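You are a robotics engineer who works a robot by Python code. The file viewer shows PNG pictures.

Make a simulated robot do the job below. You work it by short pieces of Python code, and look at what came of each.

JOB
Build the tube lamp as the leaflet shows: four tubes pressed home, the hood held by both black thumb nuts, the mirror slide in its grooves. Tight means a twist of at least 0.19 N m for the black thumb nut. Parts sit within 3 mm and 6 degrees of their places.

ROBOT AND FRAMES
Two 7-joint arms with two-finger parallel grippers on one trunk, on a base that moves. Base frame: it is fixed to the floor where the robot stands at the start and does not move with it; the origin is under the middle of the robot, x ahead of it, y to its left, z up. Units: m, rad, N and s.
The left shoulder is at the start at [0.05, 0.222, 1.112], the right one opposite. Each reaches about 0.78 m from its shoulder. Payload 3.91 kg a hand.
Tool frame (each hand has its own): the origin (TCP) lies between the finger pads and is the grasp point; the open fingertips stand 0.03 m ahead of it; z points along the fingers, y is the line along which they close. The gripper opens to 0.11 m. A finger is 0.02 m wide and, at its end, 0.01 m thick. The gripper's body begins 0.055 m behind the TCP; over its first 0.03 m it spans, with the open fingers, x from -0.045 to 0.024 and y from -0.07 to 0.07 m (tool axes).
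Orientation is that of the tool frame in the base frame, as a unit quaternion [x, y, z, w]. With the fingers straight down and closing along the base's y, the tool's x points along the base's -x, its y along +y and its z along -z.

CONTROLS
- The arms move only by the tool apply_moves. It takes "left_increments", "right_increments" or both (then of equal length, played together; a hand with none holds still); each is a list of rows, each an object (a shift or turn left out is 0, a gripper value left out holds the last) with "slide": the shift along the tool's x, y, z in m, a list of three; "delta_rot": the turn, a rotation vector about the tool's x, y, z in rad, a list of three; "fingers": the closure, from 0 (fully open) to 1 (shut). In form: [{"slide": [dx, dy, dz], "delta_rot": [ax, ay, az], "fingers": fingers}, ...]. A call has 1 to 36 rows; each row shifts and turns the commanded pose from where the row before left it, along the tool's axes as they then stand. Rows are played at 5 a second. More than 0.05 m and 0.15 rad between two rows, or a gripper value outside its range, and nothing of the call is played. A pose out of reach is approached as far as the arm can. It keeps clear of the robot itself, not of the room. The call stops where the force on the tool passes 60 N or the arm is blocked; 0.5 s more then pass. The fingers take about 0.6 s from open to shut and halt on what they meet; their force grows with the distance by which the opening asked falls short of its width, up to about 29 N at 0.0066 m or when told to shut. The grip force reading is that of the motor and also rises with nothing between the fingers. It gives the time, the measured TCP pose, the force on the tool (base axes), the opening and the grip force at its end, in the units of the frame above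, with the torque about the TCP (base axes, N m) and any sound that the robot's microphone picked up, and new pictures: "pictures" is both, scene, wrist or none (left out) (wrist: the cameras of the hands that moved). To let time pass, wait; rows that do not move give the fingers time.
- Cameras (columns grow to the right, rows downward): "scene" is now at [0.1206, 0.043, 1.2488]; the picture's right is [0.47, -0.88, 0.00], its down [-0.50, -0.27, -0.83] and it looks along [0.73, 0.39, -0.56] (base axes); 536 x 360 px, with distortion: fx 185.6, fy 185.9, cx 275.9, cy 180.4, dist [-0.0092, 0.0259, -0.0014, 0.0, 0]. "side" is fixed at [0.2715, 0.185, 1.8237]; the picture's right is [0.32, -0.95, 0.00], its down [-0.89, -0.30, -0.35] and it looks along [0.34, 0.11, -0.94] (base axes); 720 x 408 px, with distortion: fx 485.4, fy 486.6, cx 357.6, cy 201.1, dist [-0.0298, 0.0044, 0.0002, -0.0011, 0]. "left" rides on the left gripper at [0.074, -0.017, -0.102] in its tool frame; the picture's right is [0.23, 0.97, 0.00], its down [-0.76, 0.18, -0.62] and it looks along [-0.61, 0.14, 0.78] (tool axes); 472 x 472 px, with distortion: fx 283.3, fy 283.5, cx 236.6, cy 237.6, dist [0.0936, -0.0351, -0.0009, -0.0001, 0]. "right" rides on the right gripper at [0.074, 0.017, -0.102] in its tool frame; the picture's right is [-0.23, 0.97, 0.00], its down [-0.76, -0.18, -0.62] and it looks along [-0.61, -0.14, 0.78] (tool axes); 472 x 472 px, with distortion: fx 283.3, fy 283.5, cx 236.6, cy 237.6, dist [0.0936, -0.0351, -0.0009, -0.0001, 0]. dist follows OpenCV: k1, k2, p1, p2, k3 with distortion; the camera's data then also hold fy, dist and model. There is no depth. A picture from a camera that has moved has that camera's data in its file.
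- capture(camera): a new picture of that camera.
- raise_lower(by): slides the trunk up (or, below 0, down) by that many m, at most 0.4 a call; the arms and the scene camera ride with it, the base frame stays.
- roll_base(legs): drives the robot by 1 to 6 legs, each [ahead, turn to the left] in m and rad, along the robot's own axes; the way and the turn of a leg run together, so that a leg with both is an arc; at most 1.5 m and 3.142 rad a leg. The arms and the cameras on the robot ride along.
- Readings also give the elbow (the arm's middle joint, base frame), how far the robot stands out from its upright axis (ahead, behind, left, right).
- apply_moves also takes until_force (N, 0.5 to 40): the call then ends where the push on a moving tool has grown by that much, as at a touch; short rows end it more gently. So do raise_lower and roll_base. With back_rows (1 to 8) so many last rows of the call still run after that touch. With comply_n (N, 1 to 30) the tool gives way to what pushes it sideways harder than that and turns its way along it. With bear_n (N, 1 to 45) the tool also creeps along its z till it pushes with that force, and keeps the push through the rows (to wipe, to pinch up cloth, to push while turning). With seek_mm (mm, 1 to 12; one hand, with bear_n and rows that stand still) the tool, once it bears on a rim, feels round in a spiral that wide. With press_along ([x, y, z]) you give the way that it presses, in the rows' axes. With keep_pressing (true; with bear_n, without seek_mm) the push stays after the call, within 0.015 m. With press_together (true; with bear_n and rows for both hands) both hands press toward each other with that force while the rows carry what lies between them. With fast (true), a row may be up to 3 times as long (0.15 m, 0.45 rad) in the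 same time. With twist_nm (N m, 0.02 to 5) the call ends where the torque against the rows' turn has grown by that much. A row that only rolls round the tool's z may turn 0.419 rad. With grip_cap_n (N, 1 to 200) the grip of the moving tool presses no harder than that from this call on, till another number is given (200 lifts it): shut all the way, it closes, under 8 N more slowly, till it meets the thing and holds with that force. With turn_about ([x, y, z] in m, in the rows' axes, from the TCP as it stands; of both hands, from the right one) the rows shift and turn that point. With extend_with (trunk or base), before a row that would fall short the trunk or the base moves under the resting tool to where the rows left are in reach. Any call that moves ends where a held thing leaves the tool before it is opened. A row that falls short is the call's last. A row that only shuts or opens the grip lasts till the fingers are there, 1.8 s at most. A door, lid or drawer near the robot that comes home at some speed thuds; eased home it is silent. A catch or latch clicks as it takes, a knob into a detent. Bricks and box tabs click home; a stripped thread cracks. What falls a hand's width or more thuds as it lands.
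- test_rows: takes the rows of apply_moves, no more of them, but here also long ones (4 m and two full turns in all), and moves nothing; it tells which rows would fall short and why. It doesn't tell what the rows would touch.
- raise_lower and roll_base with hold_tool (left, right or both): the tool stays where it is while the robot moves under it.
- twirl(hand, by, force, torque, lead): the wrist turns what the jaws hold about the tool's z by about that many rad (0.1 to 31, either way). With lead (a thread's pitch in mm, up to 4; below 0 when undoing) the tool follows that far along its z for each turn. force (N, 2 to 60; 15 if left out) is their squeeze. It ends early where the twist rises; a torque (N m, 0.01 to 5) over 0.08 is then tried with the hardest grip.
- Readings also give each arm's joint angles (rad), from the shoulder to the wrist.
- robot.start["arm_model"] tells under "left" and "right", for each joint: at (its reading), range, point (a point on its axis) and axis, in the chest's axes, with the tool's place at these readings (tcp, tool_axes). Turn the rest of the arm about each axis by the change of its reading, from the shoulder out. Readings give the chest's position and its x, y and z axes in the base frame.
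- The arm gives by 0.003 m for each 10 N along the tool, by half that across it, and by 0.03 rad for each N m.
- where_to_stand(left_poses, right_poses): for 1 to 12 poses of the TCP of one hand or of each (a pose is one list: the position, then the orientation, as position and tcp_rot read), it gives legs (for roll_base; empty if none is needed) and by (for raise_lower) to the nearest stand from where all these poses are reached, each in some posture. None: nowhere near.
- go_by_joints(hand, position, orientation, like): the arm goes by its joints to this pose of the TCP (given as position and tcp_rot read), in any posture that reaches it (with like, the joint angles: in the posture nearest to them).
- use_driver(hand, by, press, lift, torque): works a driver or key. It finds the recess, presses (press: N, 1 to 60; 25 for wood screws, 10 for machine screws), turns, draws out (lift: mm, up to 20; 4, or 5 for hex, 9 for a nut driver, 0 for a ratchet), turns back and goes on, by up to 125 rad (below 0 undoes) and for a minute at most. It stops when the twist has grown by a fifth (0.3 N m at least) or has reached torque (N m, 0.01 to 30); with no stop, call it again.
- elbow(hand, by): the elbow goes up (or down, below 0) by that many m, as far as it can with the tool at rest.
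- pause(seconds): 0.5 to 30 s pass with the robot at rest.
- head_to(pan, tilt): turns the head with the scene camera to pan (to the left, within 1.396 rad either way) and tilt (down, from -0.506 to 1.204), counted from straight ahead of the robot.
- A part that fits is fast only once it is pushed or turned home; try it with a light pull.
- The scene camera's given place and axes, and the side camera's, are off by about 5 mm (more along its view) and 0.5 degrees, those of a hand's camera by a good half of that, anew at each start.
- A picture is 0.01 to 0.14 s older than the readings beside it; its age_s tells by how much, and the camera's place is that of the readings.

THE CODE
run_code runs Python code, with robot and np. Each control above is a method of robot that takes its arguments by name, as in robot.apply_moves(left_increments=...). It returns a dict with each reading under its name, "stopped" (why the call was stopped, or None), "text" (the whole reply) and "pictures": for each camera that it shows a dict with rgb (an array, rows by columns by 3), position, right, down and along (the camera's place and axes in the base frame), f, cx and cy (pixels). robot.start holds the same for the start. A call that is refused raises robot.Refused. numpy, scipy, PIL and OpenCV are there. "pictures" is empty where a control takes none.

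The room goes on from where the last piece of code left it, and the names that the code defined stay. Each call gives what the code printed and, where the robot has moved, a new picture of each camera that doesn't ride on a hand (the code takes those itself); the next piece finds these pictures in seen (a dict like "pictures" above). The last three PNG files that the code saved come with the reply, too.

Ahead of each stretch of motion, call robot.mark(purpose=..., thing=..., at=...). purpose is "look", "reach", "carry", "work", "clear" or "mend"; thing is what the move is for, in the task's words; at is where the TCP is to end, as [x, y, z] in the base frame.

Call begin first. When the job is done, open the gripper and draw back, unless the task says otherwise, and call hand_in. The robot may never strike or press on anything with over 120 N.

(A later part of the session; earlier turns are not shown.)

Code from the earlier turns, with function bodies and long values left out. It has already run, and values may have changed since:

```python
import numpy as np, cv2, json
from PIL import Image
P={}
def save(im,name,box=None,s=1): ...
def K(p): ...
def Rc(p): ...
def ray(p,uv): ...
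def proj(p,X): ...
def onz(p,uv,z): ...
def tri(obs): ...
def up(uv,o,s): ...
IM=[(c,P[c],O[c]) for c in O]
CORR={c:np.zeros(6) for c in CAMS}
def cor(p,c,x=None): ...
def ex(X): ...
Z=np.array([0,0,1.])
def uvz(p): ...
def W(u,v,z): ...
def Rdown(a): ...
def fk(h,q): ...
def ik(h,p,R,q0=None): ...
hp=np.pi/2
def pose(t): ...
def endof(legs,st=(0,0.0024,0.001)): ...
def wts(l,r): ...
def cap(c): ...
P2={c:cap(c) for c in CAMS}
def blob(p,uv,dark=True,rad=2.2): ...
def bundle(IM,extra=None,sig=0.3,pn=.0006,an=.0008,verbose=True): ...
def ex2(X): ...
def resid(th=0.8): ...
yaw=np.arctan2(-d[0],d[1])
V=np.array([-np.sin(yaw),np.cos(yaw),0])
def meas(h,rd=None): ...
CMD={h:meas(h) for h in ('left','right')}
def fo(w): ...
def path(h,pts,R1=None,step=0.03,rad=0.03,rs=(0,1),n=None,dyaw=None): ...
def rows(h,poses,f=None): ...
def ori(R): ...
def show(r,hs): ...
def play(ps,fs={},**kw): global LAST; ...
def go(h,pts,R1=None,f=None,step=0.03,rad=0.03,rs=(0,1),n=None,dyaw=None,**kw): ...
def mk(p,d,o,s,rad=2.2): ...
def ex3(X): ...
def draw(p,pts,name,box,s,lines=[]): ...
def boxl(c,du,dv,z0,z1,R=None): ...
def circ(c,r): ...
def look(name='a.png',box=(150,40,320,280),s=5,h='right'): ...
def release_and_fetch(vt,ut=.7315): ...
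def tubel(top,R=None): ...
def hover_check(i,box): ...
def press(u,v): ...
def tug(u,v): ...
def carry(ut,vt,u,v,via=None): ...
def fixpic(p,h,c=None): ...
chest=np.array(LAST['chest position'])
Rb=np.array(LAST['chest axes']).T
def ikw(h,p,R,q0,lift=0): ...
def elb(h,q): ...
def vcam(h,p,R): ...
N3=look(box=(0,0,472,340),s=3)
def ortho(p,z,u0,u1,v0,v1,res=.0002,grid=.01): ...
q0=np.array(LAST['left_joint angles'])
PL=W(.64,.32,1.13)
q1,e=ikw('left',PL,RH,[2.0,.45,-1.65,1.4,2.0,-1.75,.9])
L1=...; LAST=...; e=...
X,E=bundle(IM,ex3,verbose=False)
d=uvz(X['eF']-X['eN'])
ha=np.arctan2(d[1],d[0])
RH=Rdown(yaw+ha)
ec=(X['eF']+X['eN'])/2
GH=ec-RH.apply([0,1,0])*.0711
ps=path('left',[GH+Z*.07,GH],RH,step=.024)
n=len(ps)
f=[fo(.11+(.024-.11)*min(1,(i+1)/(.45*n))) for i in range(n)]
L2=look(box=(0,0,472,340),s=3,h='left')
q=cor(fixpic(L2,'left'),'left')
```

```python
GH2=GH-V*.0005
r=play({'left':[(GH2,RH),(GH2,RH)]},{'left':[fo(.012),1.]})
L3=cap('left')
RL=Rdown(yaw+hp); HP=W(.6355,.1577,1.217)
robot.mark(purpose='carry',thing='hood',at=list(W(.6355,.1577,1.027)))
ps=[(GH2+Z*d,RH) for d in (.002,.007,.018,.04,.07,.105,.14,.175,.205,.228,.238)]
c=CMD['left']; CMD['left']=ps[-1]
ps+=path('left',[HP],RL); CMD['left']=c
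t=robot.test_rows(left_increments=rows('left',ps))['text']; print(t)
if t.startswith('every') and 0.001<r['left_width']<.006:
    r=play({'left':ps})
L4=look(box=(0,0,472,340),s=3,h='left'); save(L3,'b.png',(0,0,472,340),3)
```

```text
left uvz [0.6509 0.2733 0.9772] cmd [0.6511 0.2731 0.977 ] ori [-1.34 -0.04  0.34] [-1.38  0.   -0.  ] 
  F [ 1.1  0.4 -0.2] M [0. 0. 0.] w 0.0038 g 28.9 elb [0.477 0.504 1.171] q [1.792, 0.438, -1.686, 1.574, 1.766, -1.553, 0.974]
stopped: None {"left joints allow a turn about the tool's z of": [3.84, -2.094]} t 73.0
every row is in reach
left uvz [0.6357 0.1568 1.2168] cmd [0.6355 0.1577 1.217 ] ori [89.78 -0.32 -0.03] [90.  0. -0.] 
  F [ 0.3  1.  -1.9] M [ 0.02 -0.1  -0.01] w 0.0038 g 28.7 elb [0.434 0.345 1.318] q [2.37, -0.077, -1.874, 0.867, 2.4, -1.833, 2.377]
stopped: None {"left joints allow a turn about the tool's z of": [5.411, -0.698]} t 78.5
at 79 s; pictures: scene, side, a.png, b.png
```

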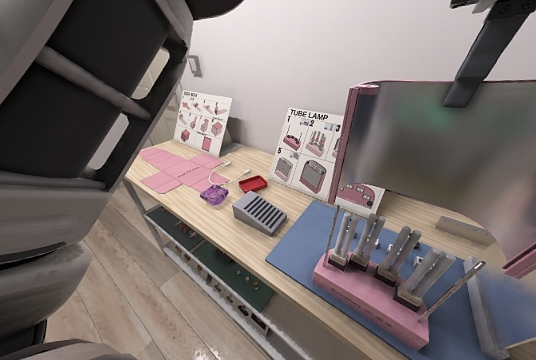

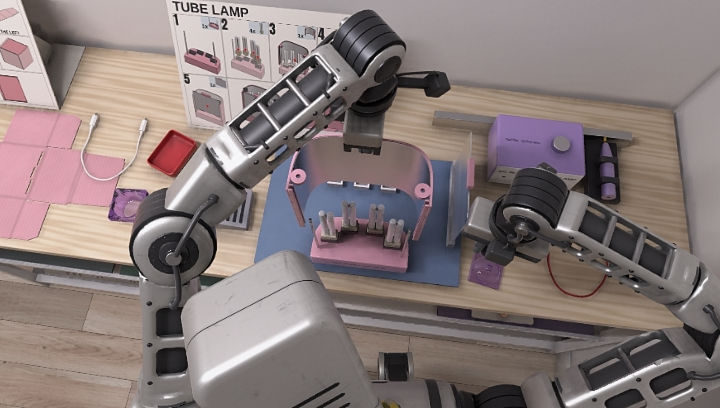

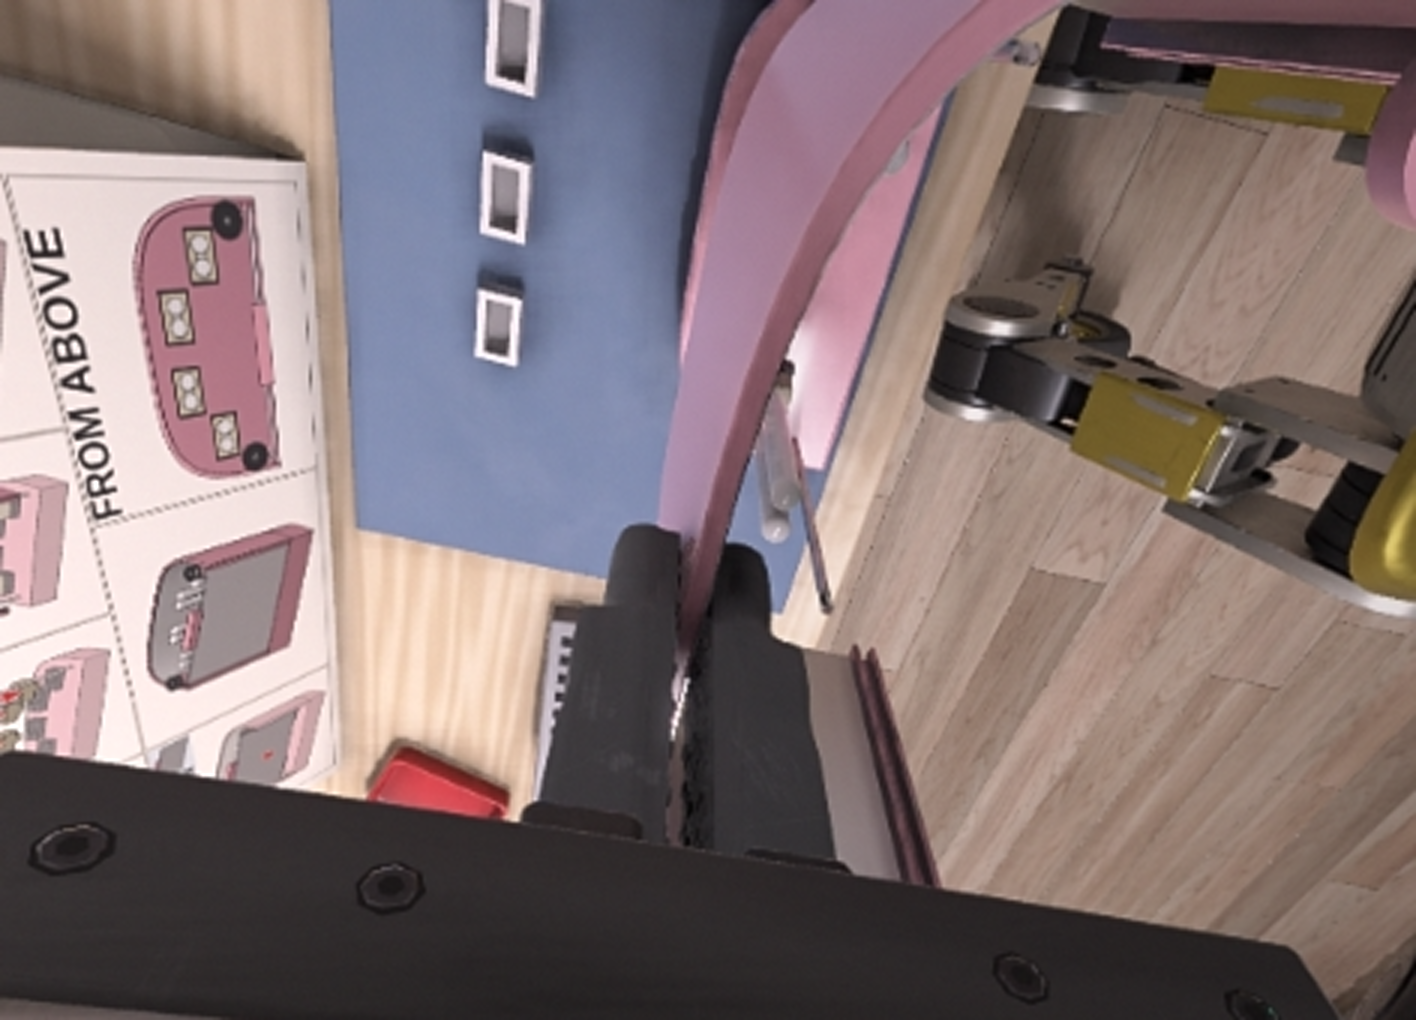

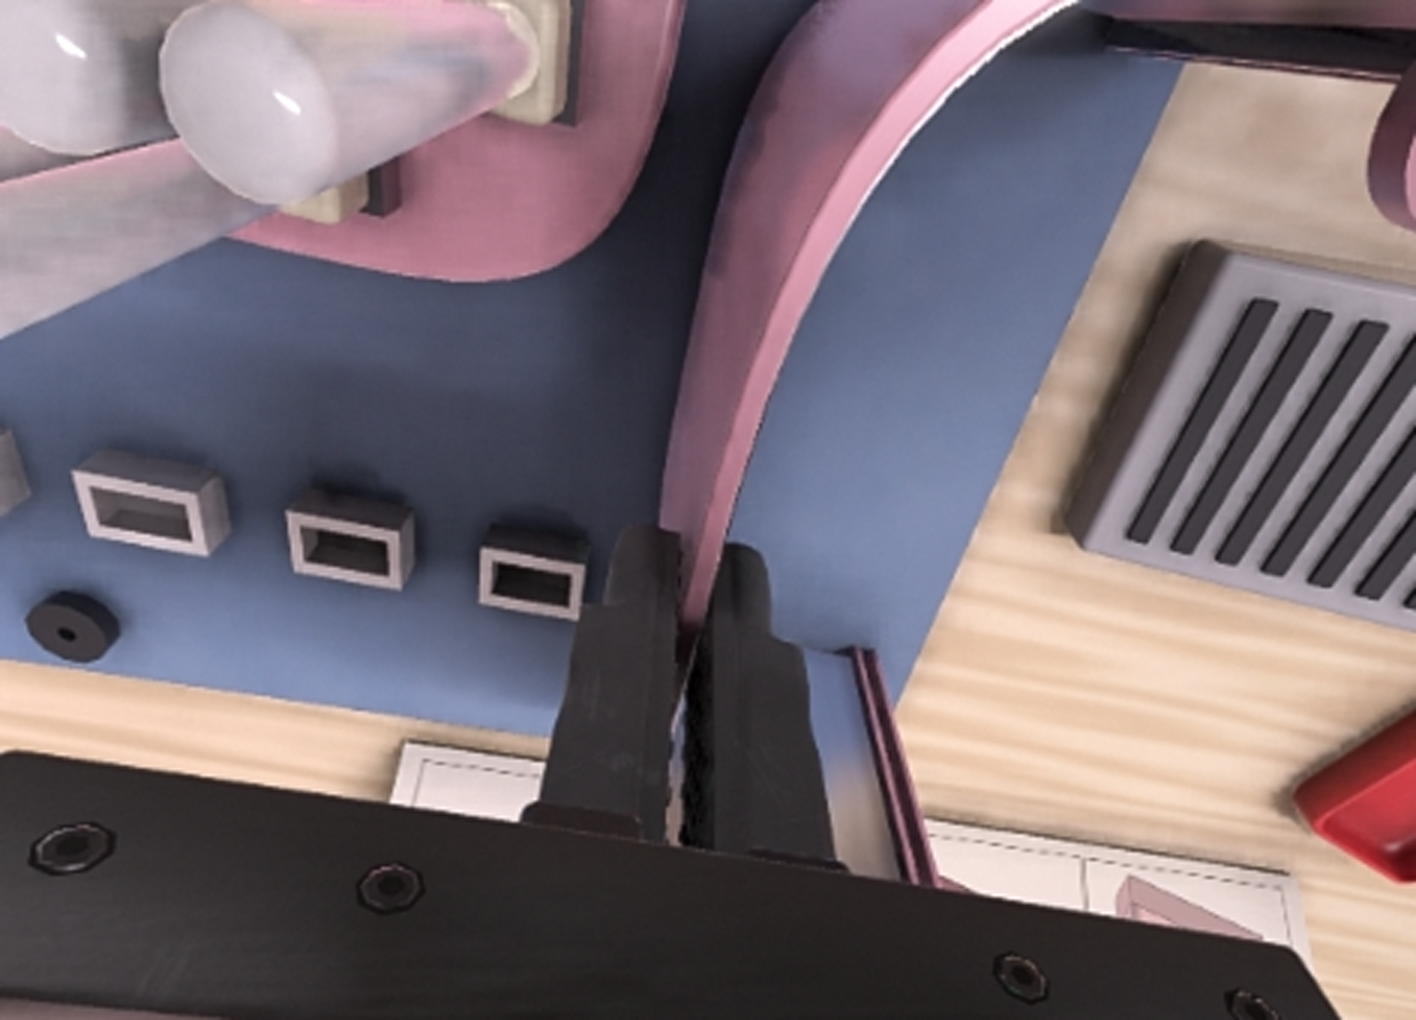

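```python
sd=cor(cap('side'),'side')
for uv in [(297.5,176),(423,190.5)]: print(uvz(onz(sd,blob(sd,np.array(uv),rad=3.5),1.213)))
r=go('left',[W(.6355,.1577,1.049)],step=.022)
L5=cap('left'); R5=cap('right'); S7=cap('scene'); D7=cap('side')
zt=1.045
eyes=[W(*uvz(X[k])[:2],zt) for k in ('rRt','rLt')]
ls=[circ(e,rr) for e in eyes for rr in (.003,.011)]
draw(cor(R5,'right'),[X['rRt']],'a.png',(0,150,110,260),9,ls)
draw(cor(S7,'scene'),[X['rRt'],X['rLt']],'b.png',(315,175,525,295),7,ls)
draw(cor(D7,'side'),[],'c.png',(290,190,430,270),10,ls)
```

```text
[0.5649 0.2441 1.213 ]
[0.5647 0.0725 1.213 ]
left uvz [0.6362 0.1588 1.0496] cmd [0.6355 0.1577 1.049 ] ori [89.94  0.23  0.1 ] [90.  0. -0.] 
  F [-0.5 -0.4 -2.1] M [ 0.   -0.05  0.  ] w 0.0038 g 28.9 elb [0.465 0.392 1.278] q [2.199, 0.045, -1.995, 1.365, 2.278, -1.389, 2.559]
stopped: None {"left joints allow a turn about the tool's z of": [5.76, -0.698]} t 81.0
at 81 s; pictures: scene, side, a.png, b.png, c.png
```

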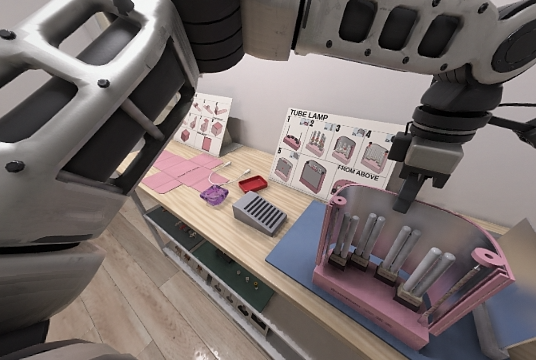

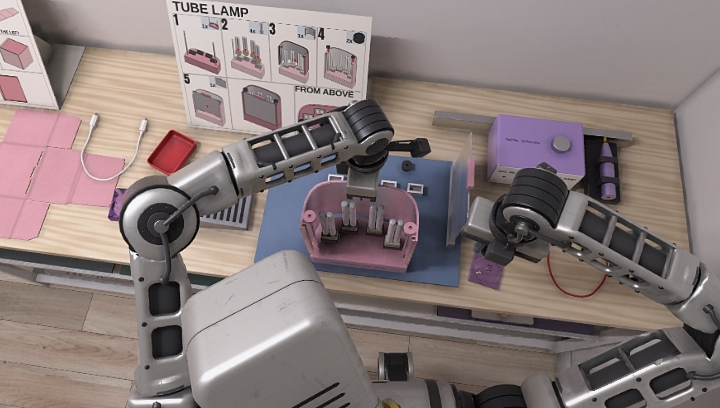

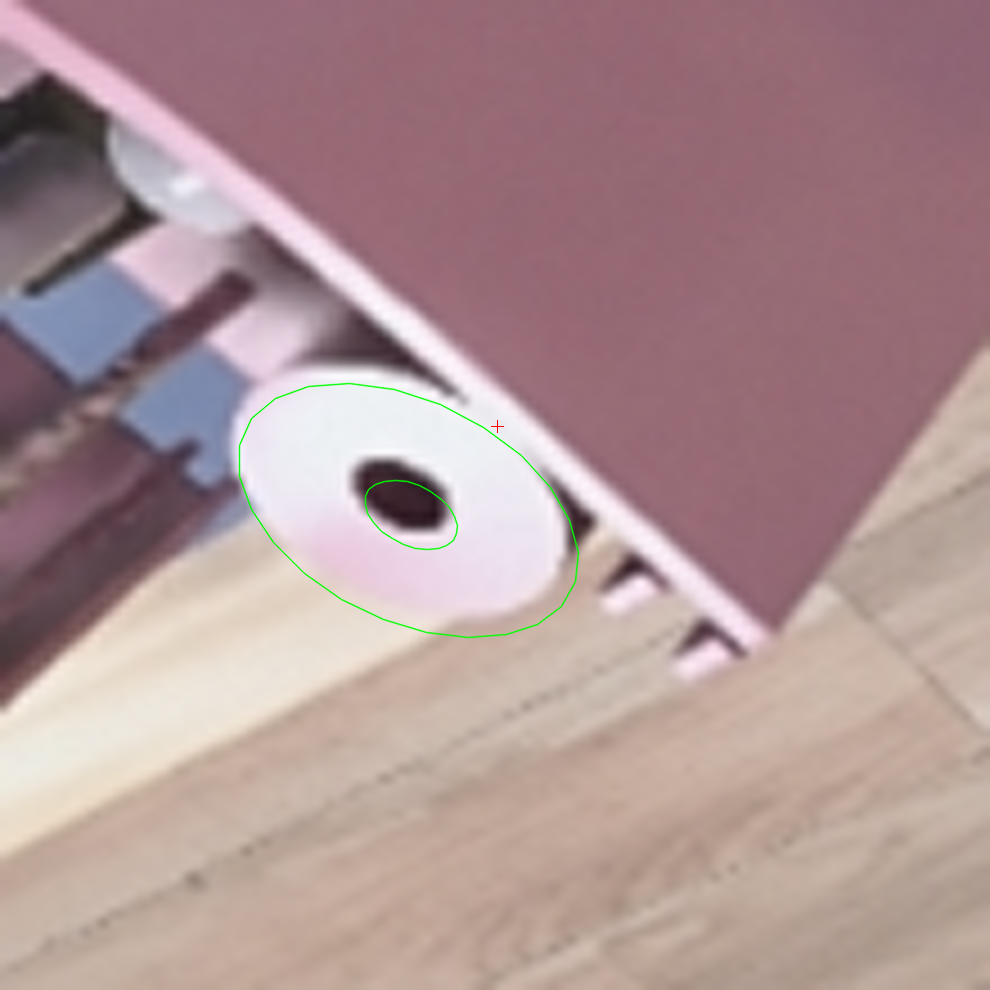

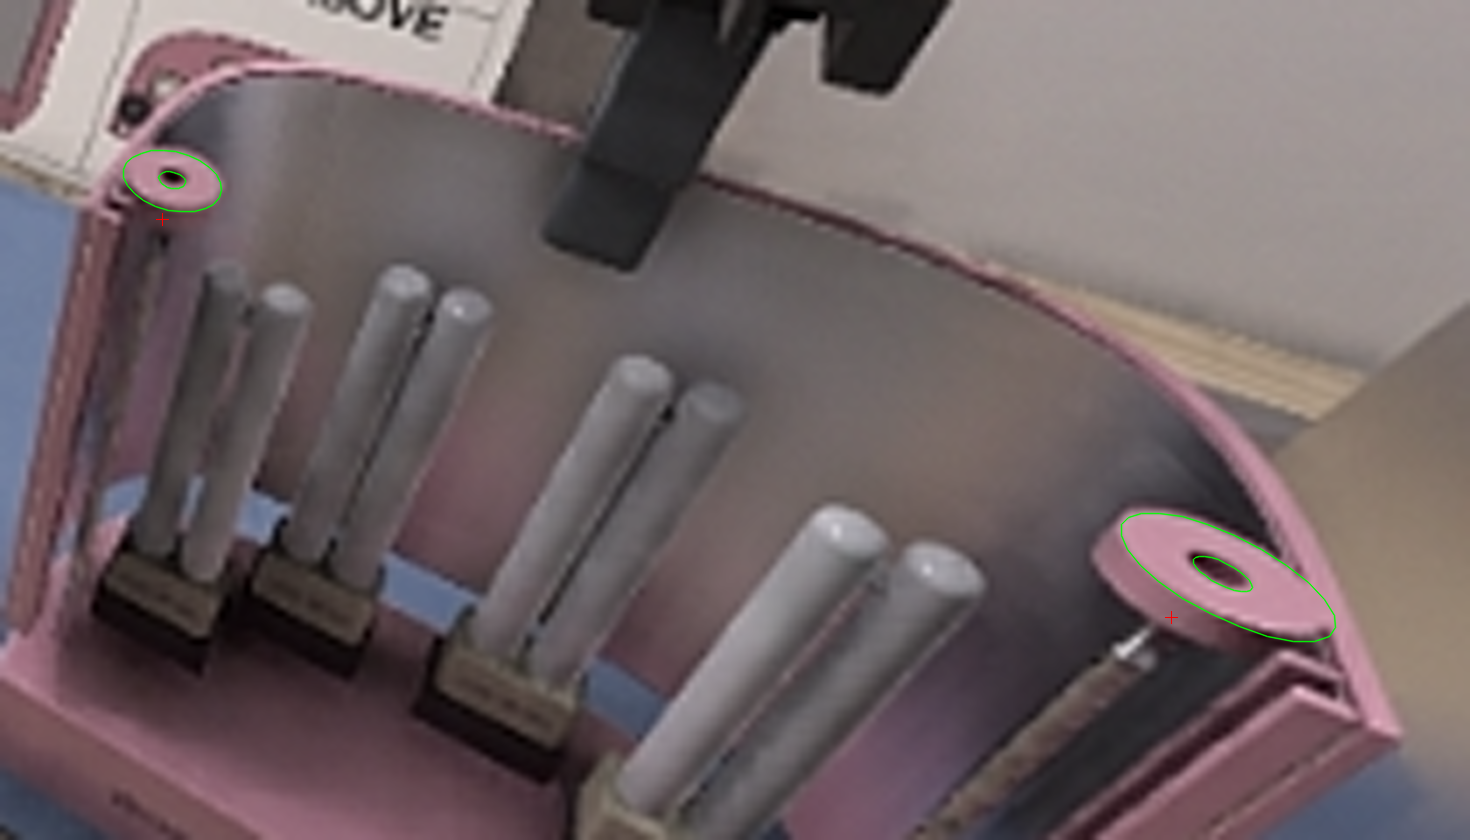

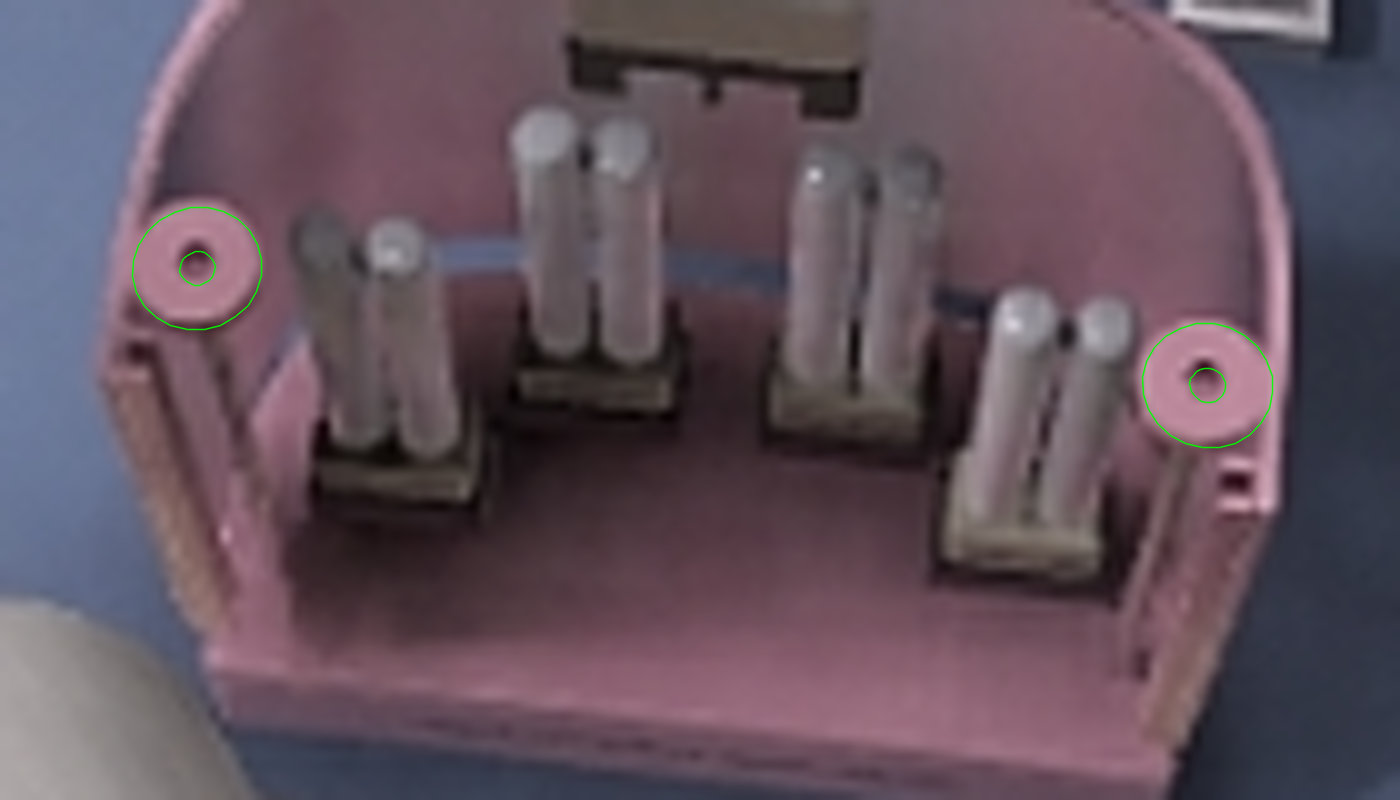

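```python
rN=cor(N3,'right',CORR['right']+E[-1]); sS=cor(P2['scene'],'scene',CORR['scene']+E[6]); dD=cor(D7,'side',CORR['side']+E[0])
for rr,ss in ((cor(R5,'right'),cor(S7,'scene')),(rN,sS)):
    a,e=tri([(rr,up((402,495),(0,150),9)),(ss,up((1218,570),(315,175),7)),(dD,up((1206,380),(290,190),10))]); print(uvz(a-X['rRt']),e)
    a,e=tri([(ss,up((172,178),(315,175),7)),(dD,up((197,262),(290,190),10))]); print(uvz(a-X['rLt']),e)
g=lambda p,b:cv2.cvtColor(np.asarray(p['rgb']),cv2.COLOR_RGB2GRAY).astype(np.float32)[b[1]:b[3],b[0]:b[2]]
print(cv2.phaseCorrelate(g(N3,(170,0,320,110)),g(R5,(170,0,320,110))),cv2.phaseCorrelate(g(P2['scene'],(190,165,270,235)),g(S7,(190,165,270,235))))
```

```text
[0.0013 0.     0.012 ] [array([-0.1,  0.1]), array([-0.2, -0. ]), array([ 0.1, -0. ])]
[0.0015 0.0003 0.0116] [array([0., 0.]), array([-0., -0.])]
[ 0.0013 -0.0003  0.013 ] [array([-1.6,  0.5]), array([-0.1,  0.8]), array([ 0.3, -0.2])]
[0.0005 0.0001 0.0144] [array([0.2, 0.1]), array([-0.2, -0. ])]
((0.3008365364385668, 0.2278517284188979), 0.80725728225708) ((-0.11197233820684716, -0.2629912364915725), 0.9602192181679937)
at 81 s; pictures: none, as the robot has not moved
```

```python
r=go('left',[W(.6343,.1577,1.046),W(.6343,.1577,1.018)],step=.004,rad=.002,until_force=6)
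R6=cap('right'); S8=cap('scene'); D8=cap('side'); L6=cap('left')
save(R6,'a.png',(0,50,170,230),6); save(S8,'b.png',(300,175,525,355),6); save(L6,'c.png',(0,0,472,340),3)
```

```text
left uvz [0.6355 0.1576 1.0274] cmd [0.6355 0.1576 1.0274] ori [89.94  0.16  0.02] [89.94  0.16  0.02] 
  F [-0.  -0.6 -2.4] M [ 0.01 -0.09 -0.01] w 0.0038 g 28.6 elb [0.471 0.387 1.271] q [2.166, 0.047, -2.009, 1.401, 2.244, -1.342, 2.583]
stopped: stopped in row 9 (left hand): the force on the tool changed by as much as was asked; the commanded pose now lies on the row's line, as far along as the tool got {"left joints allow a turn about the tool's z of": [5.76, -0.698], 'stopped in row 9 (left hand)': "the force on the tool changed by as much as was asked; the commanded pose now lies on the row's line, as far along as the tool got"} t 83.3
at 83 s; pictures: scene, side, a.png, b.png, c.png
```

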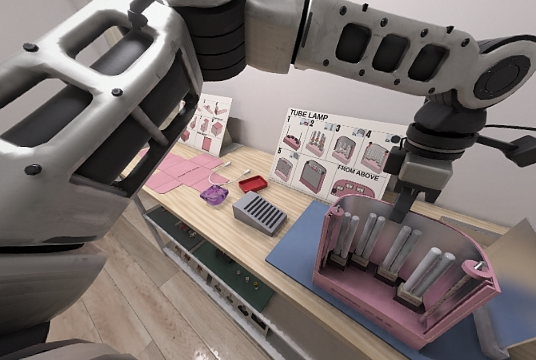

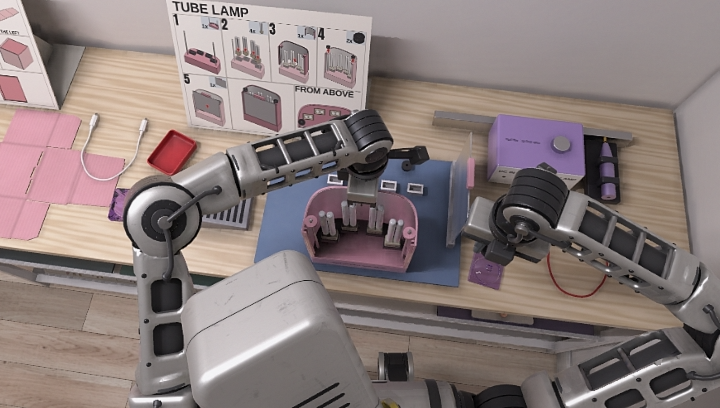

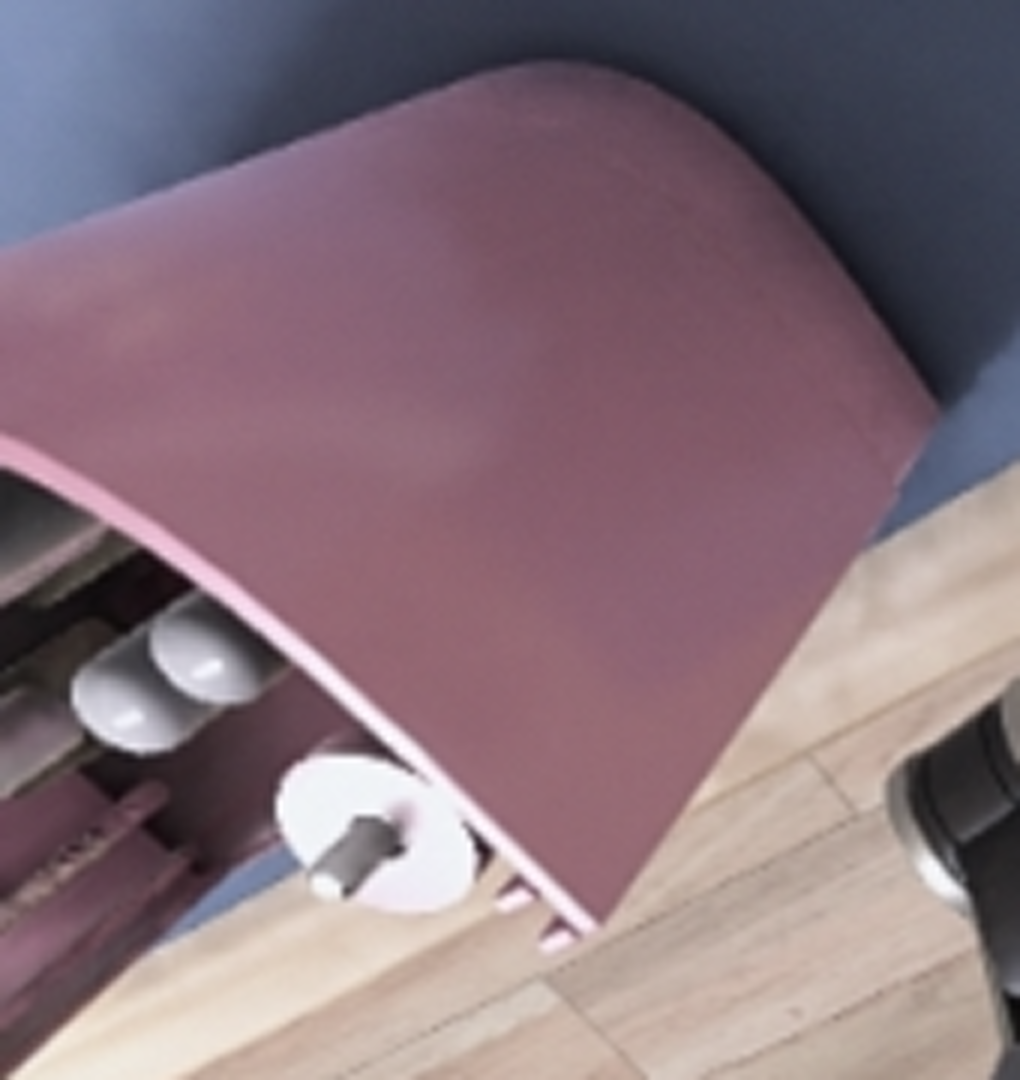

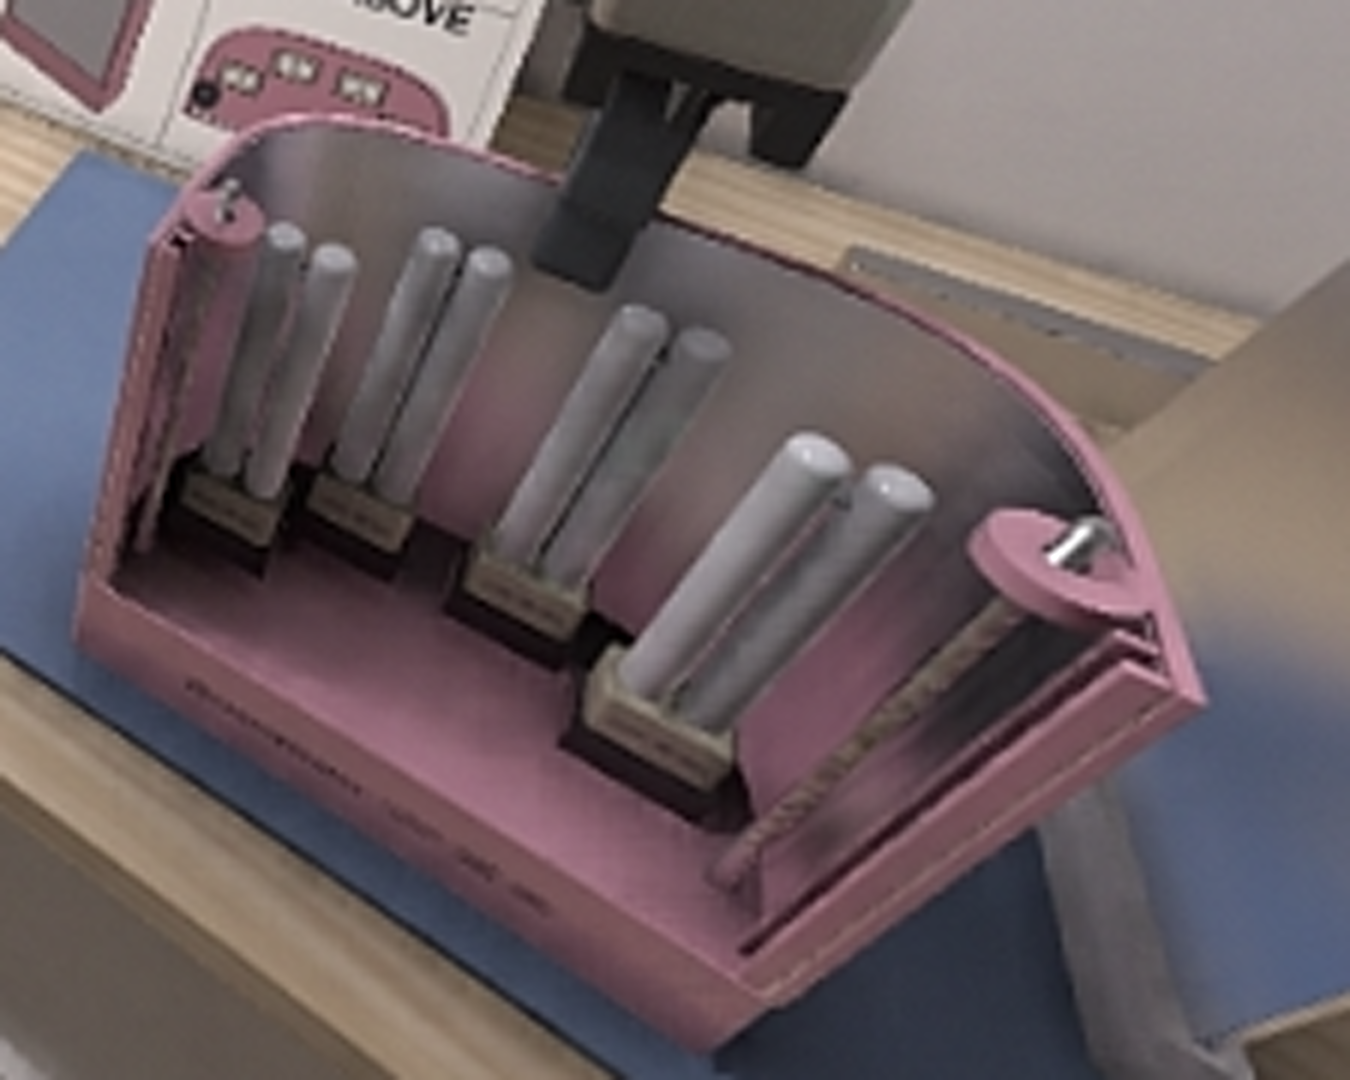

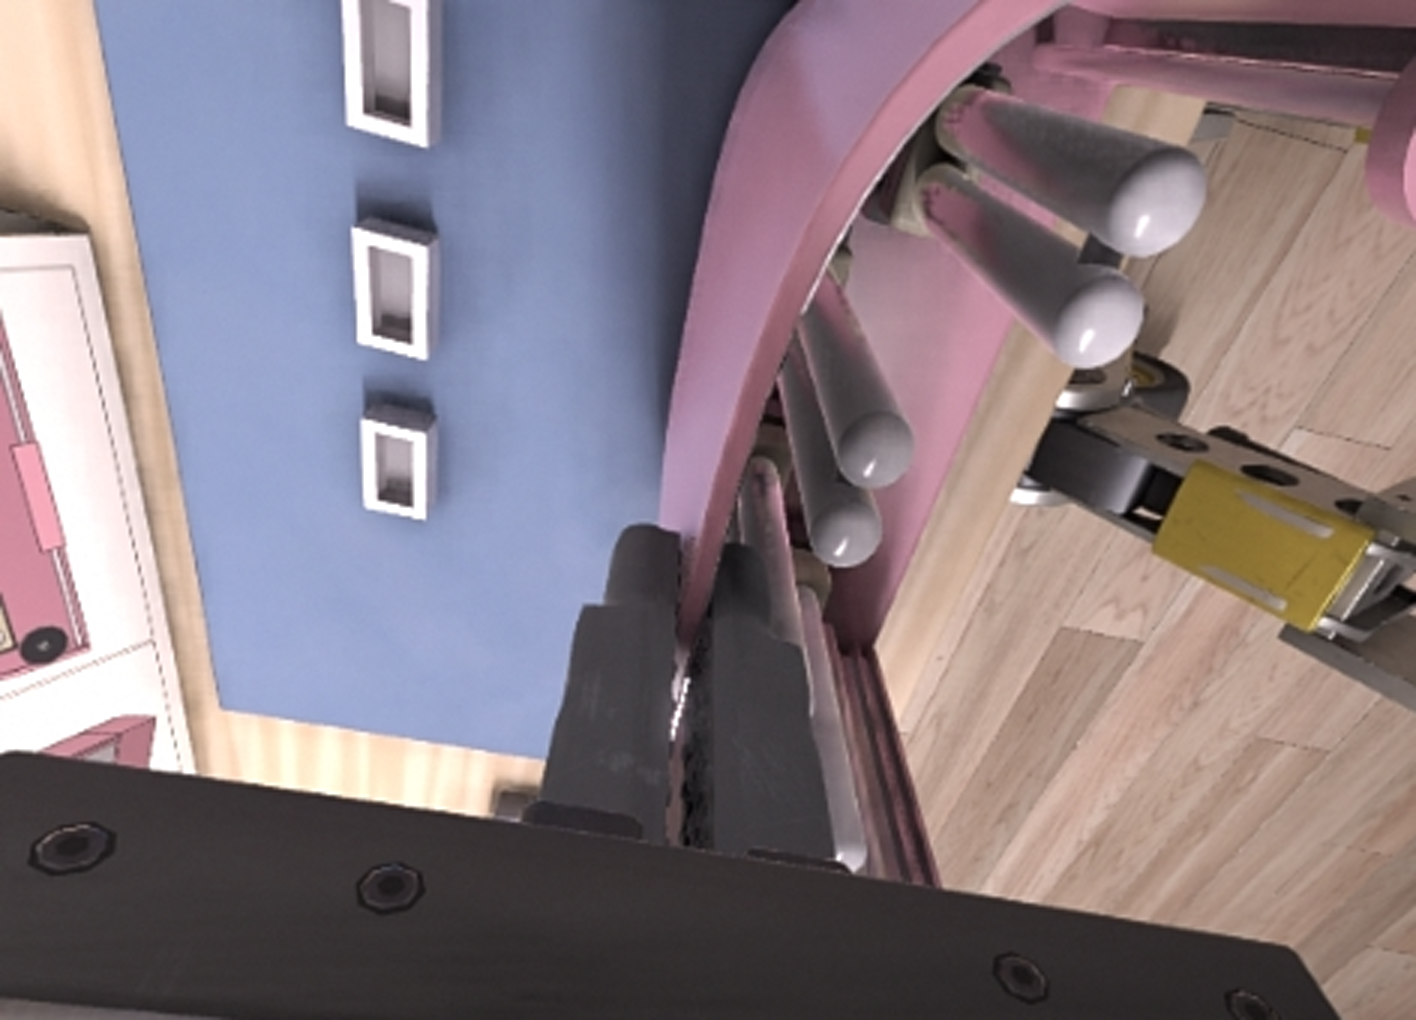

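```python
CMD['left']=(W(.6343,.1577,1.0274),RL)
PK=W(.56,.51,1.14)
robot.mark(purpose='clear',thing='hood',at=list(PK))
play({'left':[CMD['left']]},{'left':[fo(.013)]})
pl=path('left',[W(.6343,.1577,1.10),PK],Rdown(yaw+np.radians(40)),rs=(.25,1),n=18)
RR=Rdown(yaw-np.radians(45))
pr=path('right',[W(.5638,.0715,1.10),W(.5638,.0715,1.074)],RR,rad=.015,rs=(0,1),n=23)
pl=pl+[pl[-1]]*(len(pr)+2-len(pl)); pr=[CMD['right']]*2+pr
print(robot.test_rows(left_increments=rows('left',pl),right_increments=rows('right',pr))['text'])
robot.mark(purpose='carry',thing='black thumb nut',at=list(W(.5638,.0715,1.066)))
r=play({'left':pl,'right':pr})
N4=cap('right'); S9=cap('scene')
q=cor(fixpic(N4,'right'),'right'); c=W(*uvz(X['rRt'])[:2],1.074-.0207)
draw(q,[X['rRt']],'a.png',(170,110,300,250),8,[circ(c,.012),circ(c,.0025),circ(c-Z*.01,.012),circ(X['rRt']-Z*.009,.011)])
draw(cor(S9,'scene'),[X['rRt']],'b.png',(440,215,530,305),12,[circ(c,.012),circ(c-Z*.01,.012),circ(X['rRt']-Z*.009,.011)])
save(N4,'c.png',(0,0,472,340),3)
```

```text
left uvz [0.6356 0.1576 1.0275] cmd [0.6343 0.1577 1.0274] ori [89.94  0.16  0.02] [90.  0. -0.] 
  F [-0.1  0.5 -0.3] M [ 0.02  0.02 -0.02] w 0.0129 g 0.0 elb [0.471 0.387 1.271] q [2.166, 0.047, -2.009, 1.401, 2.244, -1.342, 2.583]
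stopped: None {'left_mean force': [-0.13, -0.03, -0.29], 'right_mean force': [0.06, -0.13, 0.15], "left joints allow a turn about the tool's z of": [5.76, -0.698]} t 83.8
every row is in reach
left uvz [0.5601 0.5112 1.1402] cmd [0.56 0.51 1.14] ori [40.19  0.08 -0.14] [40.  0. -0.] 
  F [ 1.1 -0.6  0.4] M [ 0.02  0.04 -0.01] w 0.0129 g 0.0 elb [0.312 0.618 1.23 ] q [2.398, 1.023, -1.943, 1.634, 2.012, -1.89, 1.182]
right uvz [0.5629 0.0703 1.0745] cmd [0.5638 0.0715 1.074 ] ori [-44.81  -0.1   -0.31] [-45.   0.  -0.] 
  F [-0.5  0.1  0.6] M [ 0.    0.   -0.03] w 0.0239 g 29.3 elb [ 0.52  -0.209  1.216] q [2.004, 0.635, -1.527, 1.963, -1.133, 1.714, -0.867]
stopped: None {"left joints allow a turn about the tool's z of": [4.189, -1.92], "right joints allow a turn about the tool's z of": [4.538, -2.094]} t 89.1
at 89 s; pictures: scene, side, a.png, b.png, c.png
```

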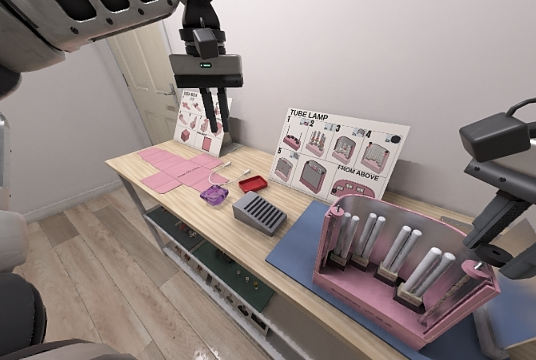

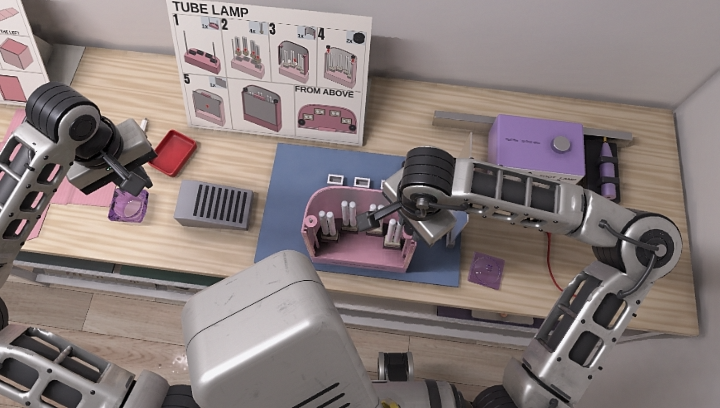

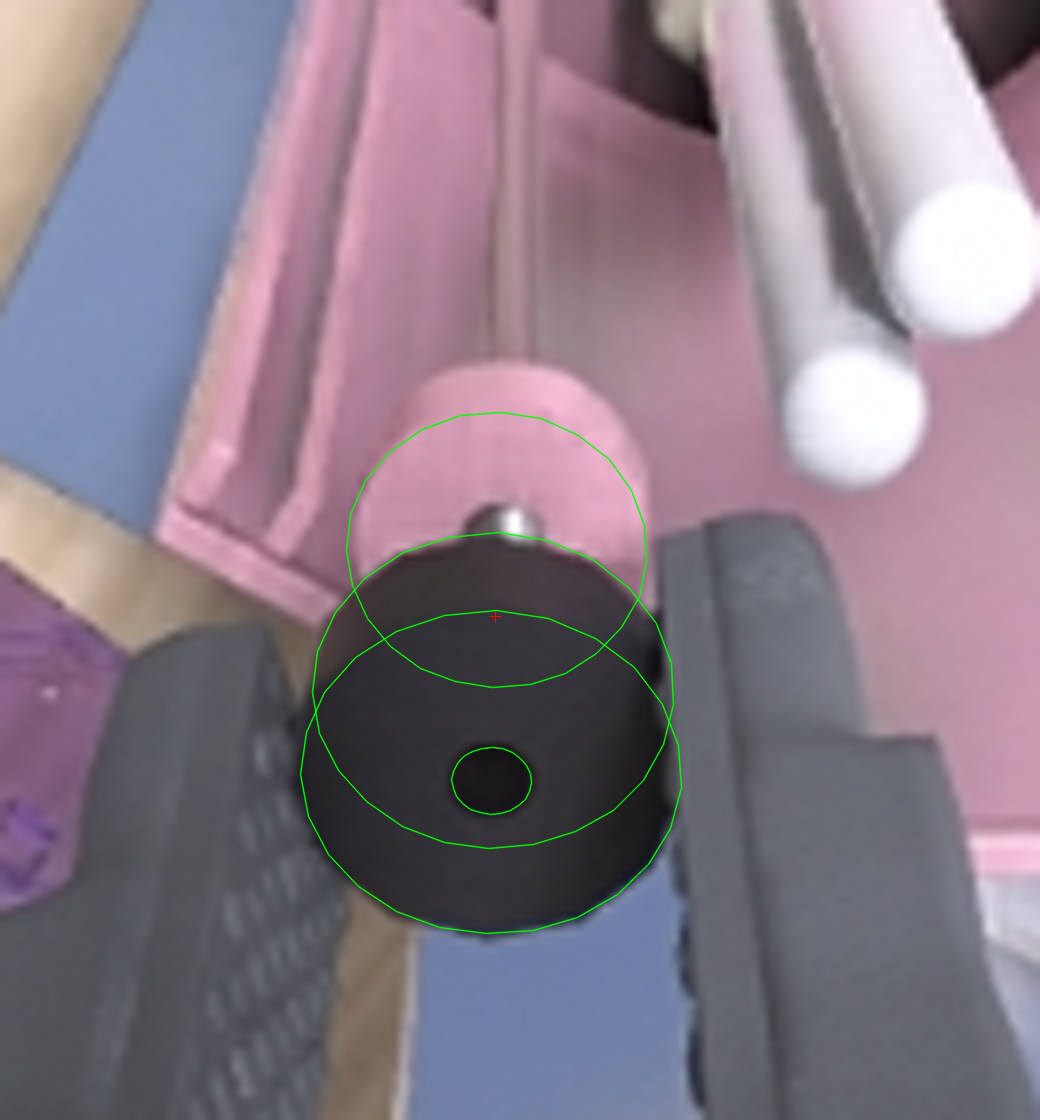

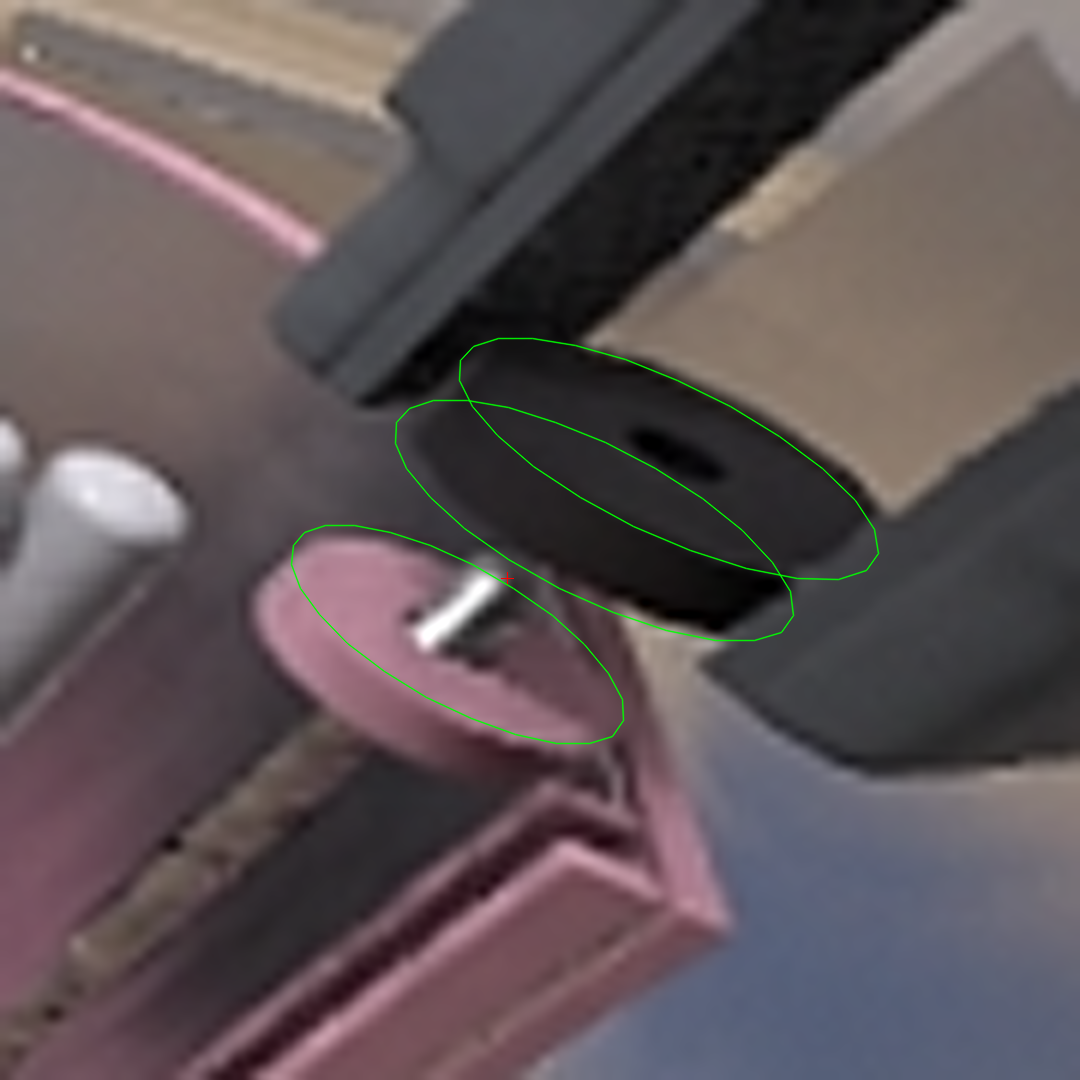

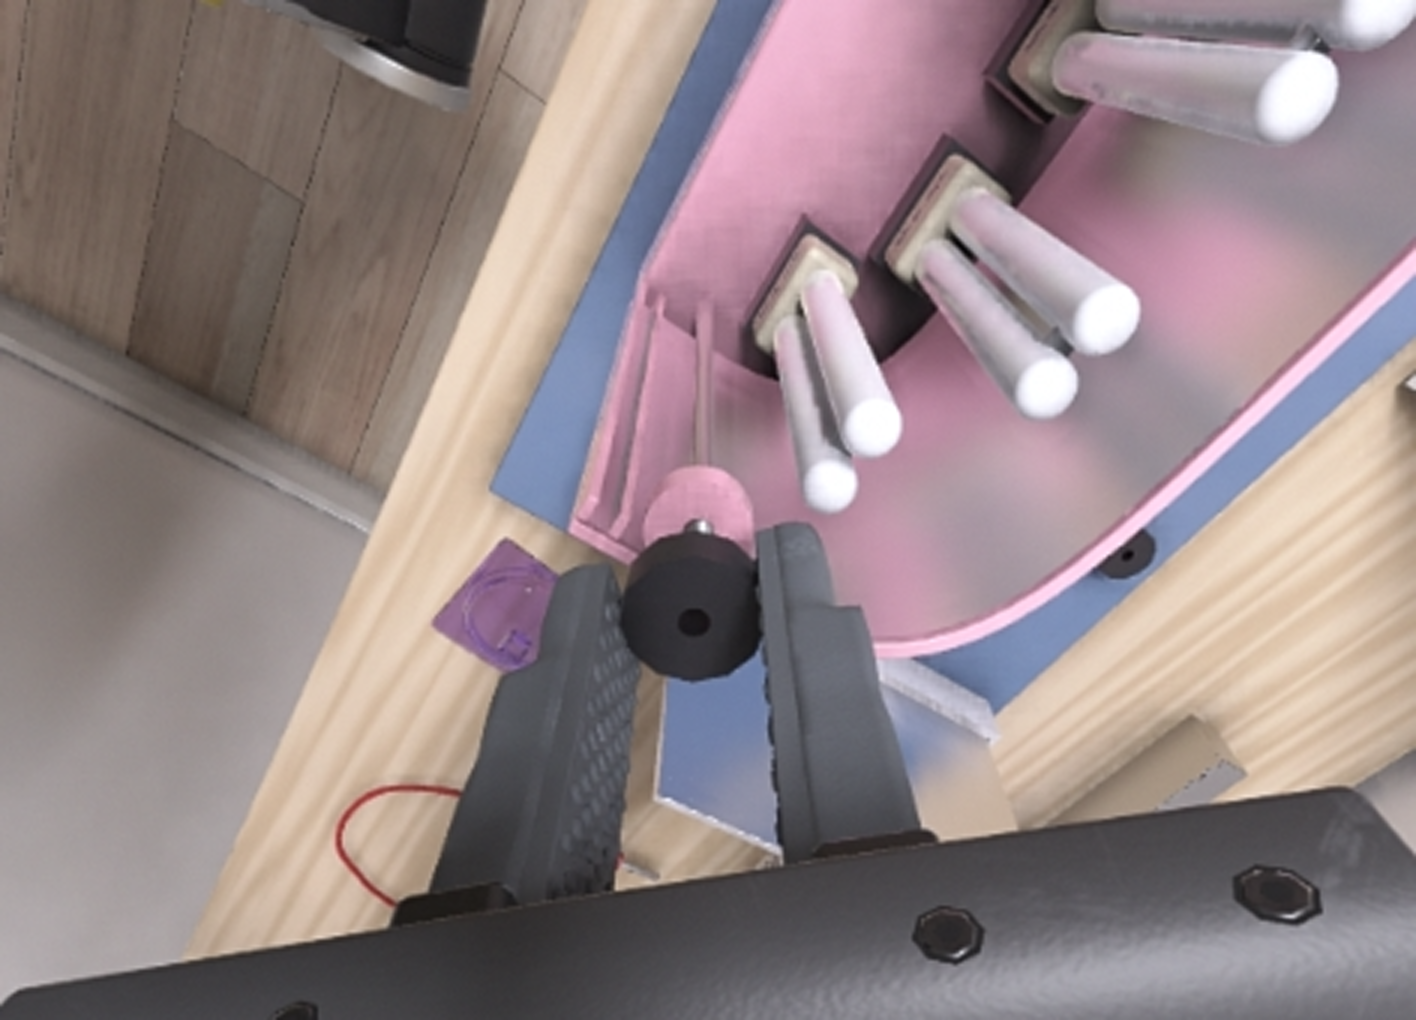

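```python
r=go('right',[W(.5639,.0721,1.072),W(.5639,.0721,1.056)],step=.0025,rad=.001,until_force=3)
def nutlook(k='rRt',sb=(440,215,530,305)):
    a=cap('right'); b=cap('scene'); z=meas('right')[0][2]
    q=cor(a,'right'); c=W(*uvz(X[k])[:2],z-.0207)
    save(a,'a.png',(170,110,300,250),7)
    draw(cor(b,'scene'),[X[k]],'b.png',sb,10,[circ(c,.012),circ(X[k]-Z*.010,.011)]); return a,b
nutlook();
```

```text
right uvz [0.563  0.0713 1.0589] cmd [0.563  0.0713 1.0589] ori [-44.81  -0.1   -0.31] [-44.81  -0.1   -0.31] 
  F [ 0.2 -0.1  0.4] M [ 0.02  0.03 -0.01] w 0.0239 g 29.2 elb [ 0.524 -0.209  1.208] q [1.974, 0.641, -1.541, 1.99, -1.168, 1.686, -0.857]
stopped: stopped in row 10 (right hand): the force on the tool changed by as much as was asked; the commanded pose now lies on the row's line, as far along as the tool got {"right joints allow a turn about the tool's z of": [4.363, -2.269], 'stopped in row 10 (right hand)': "the force on the tool changed by as much as was asked; the commanded pose now lies on the row's line, as far along as the tool got"} t 91.5
at 91 s; pictures: scene, side, a.png, b.png
```

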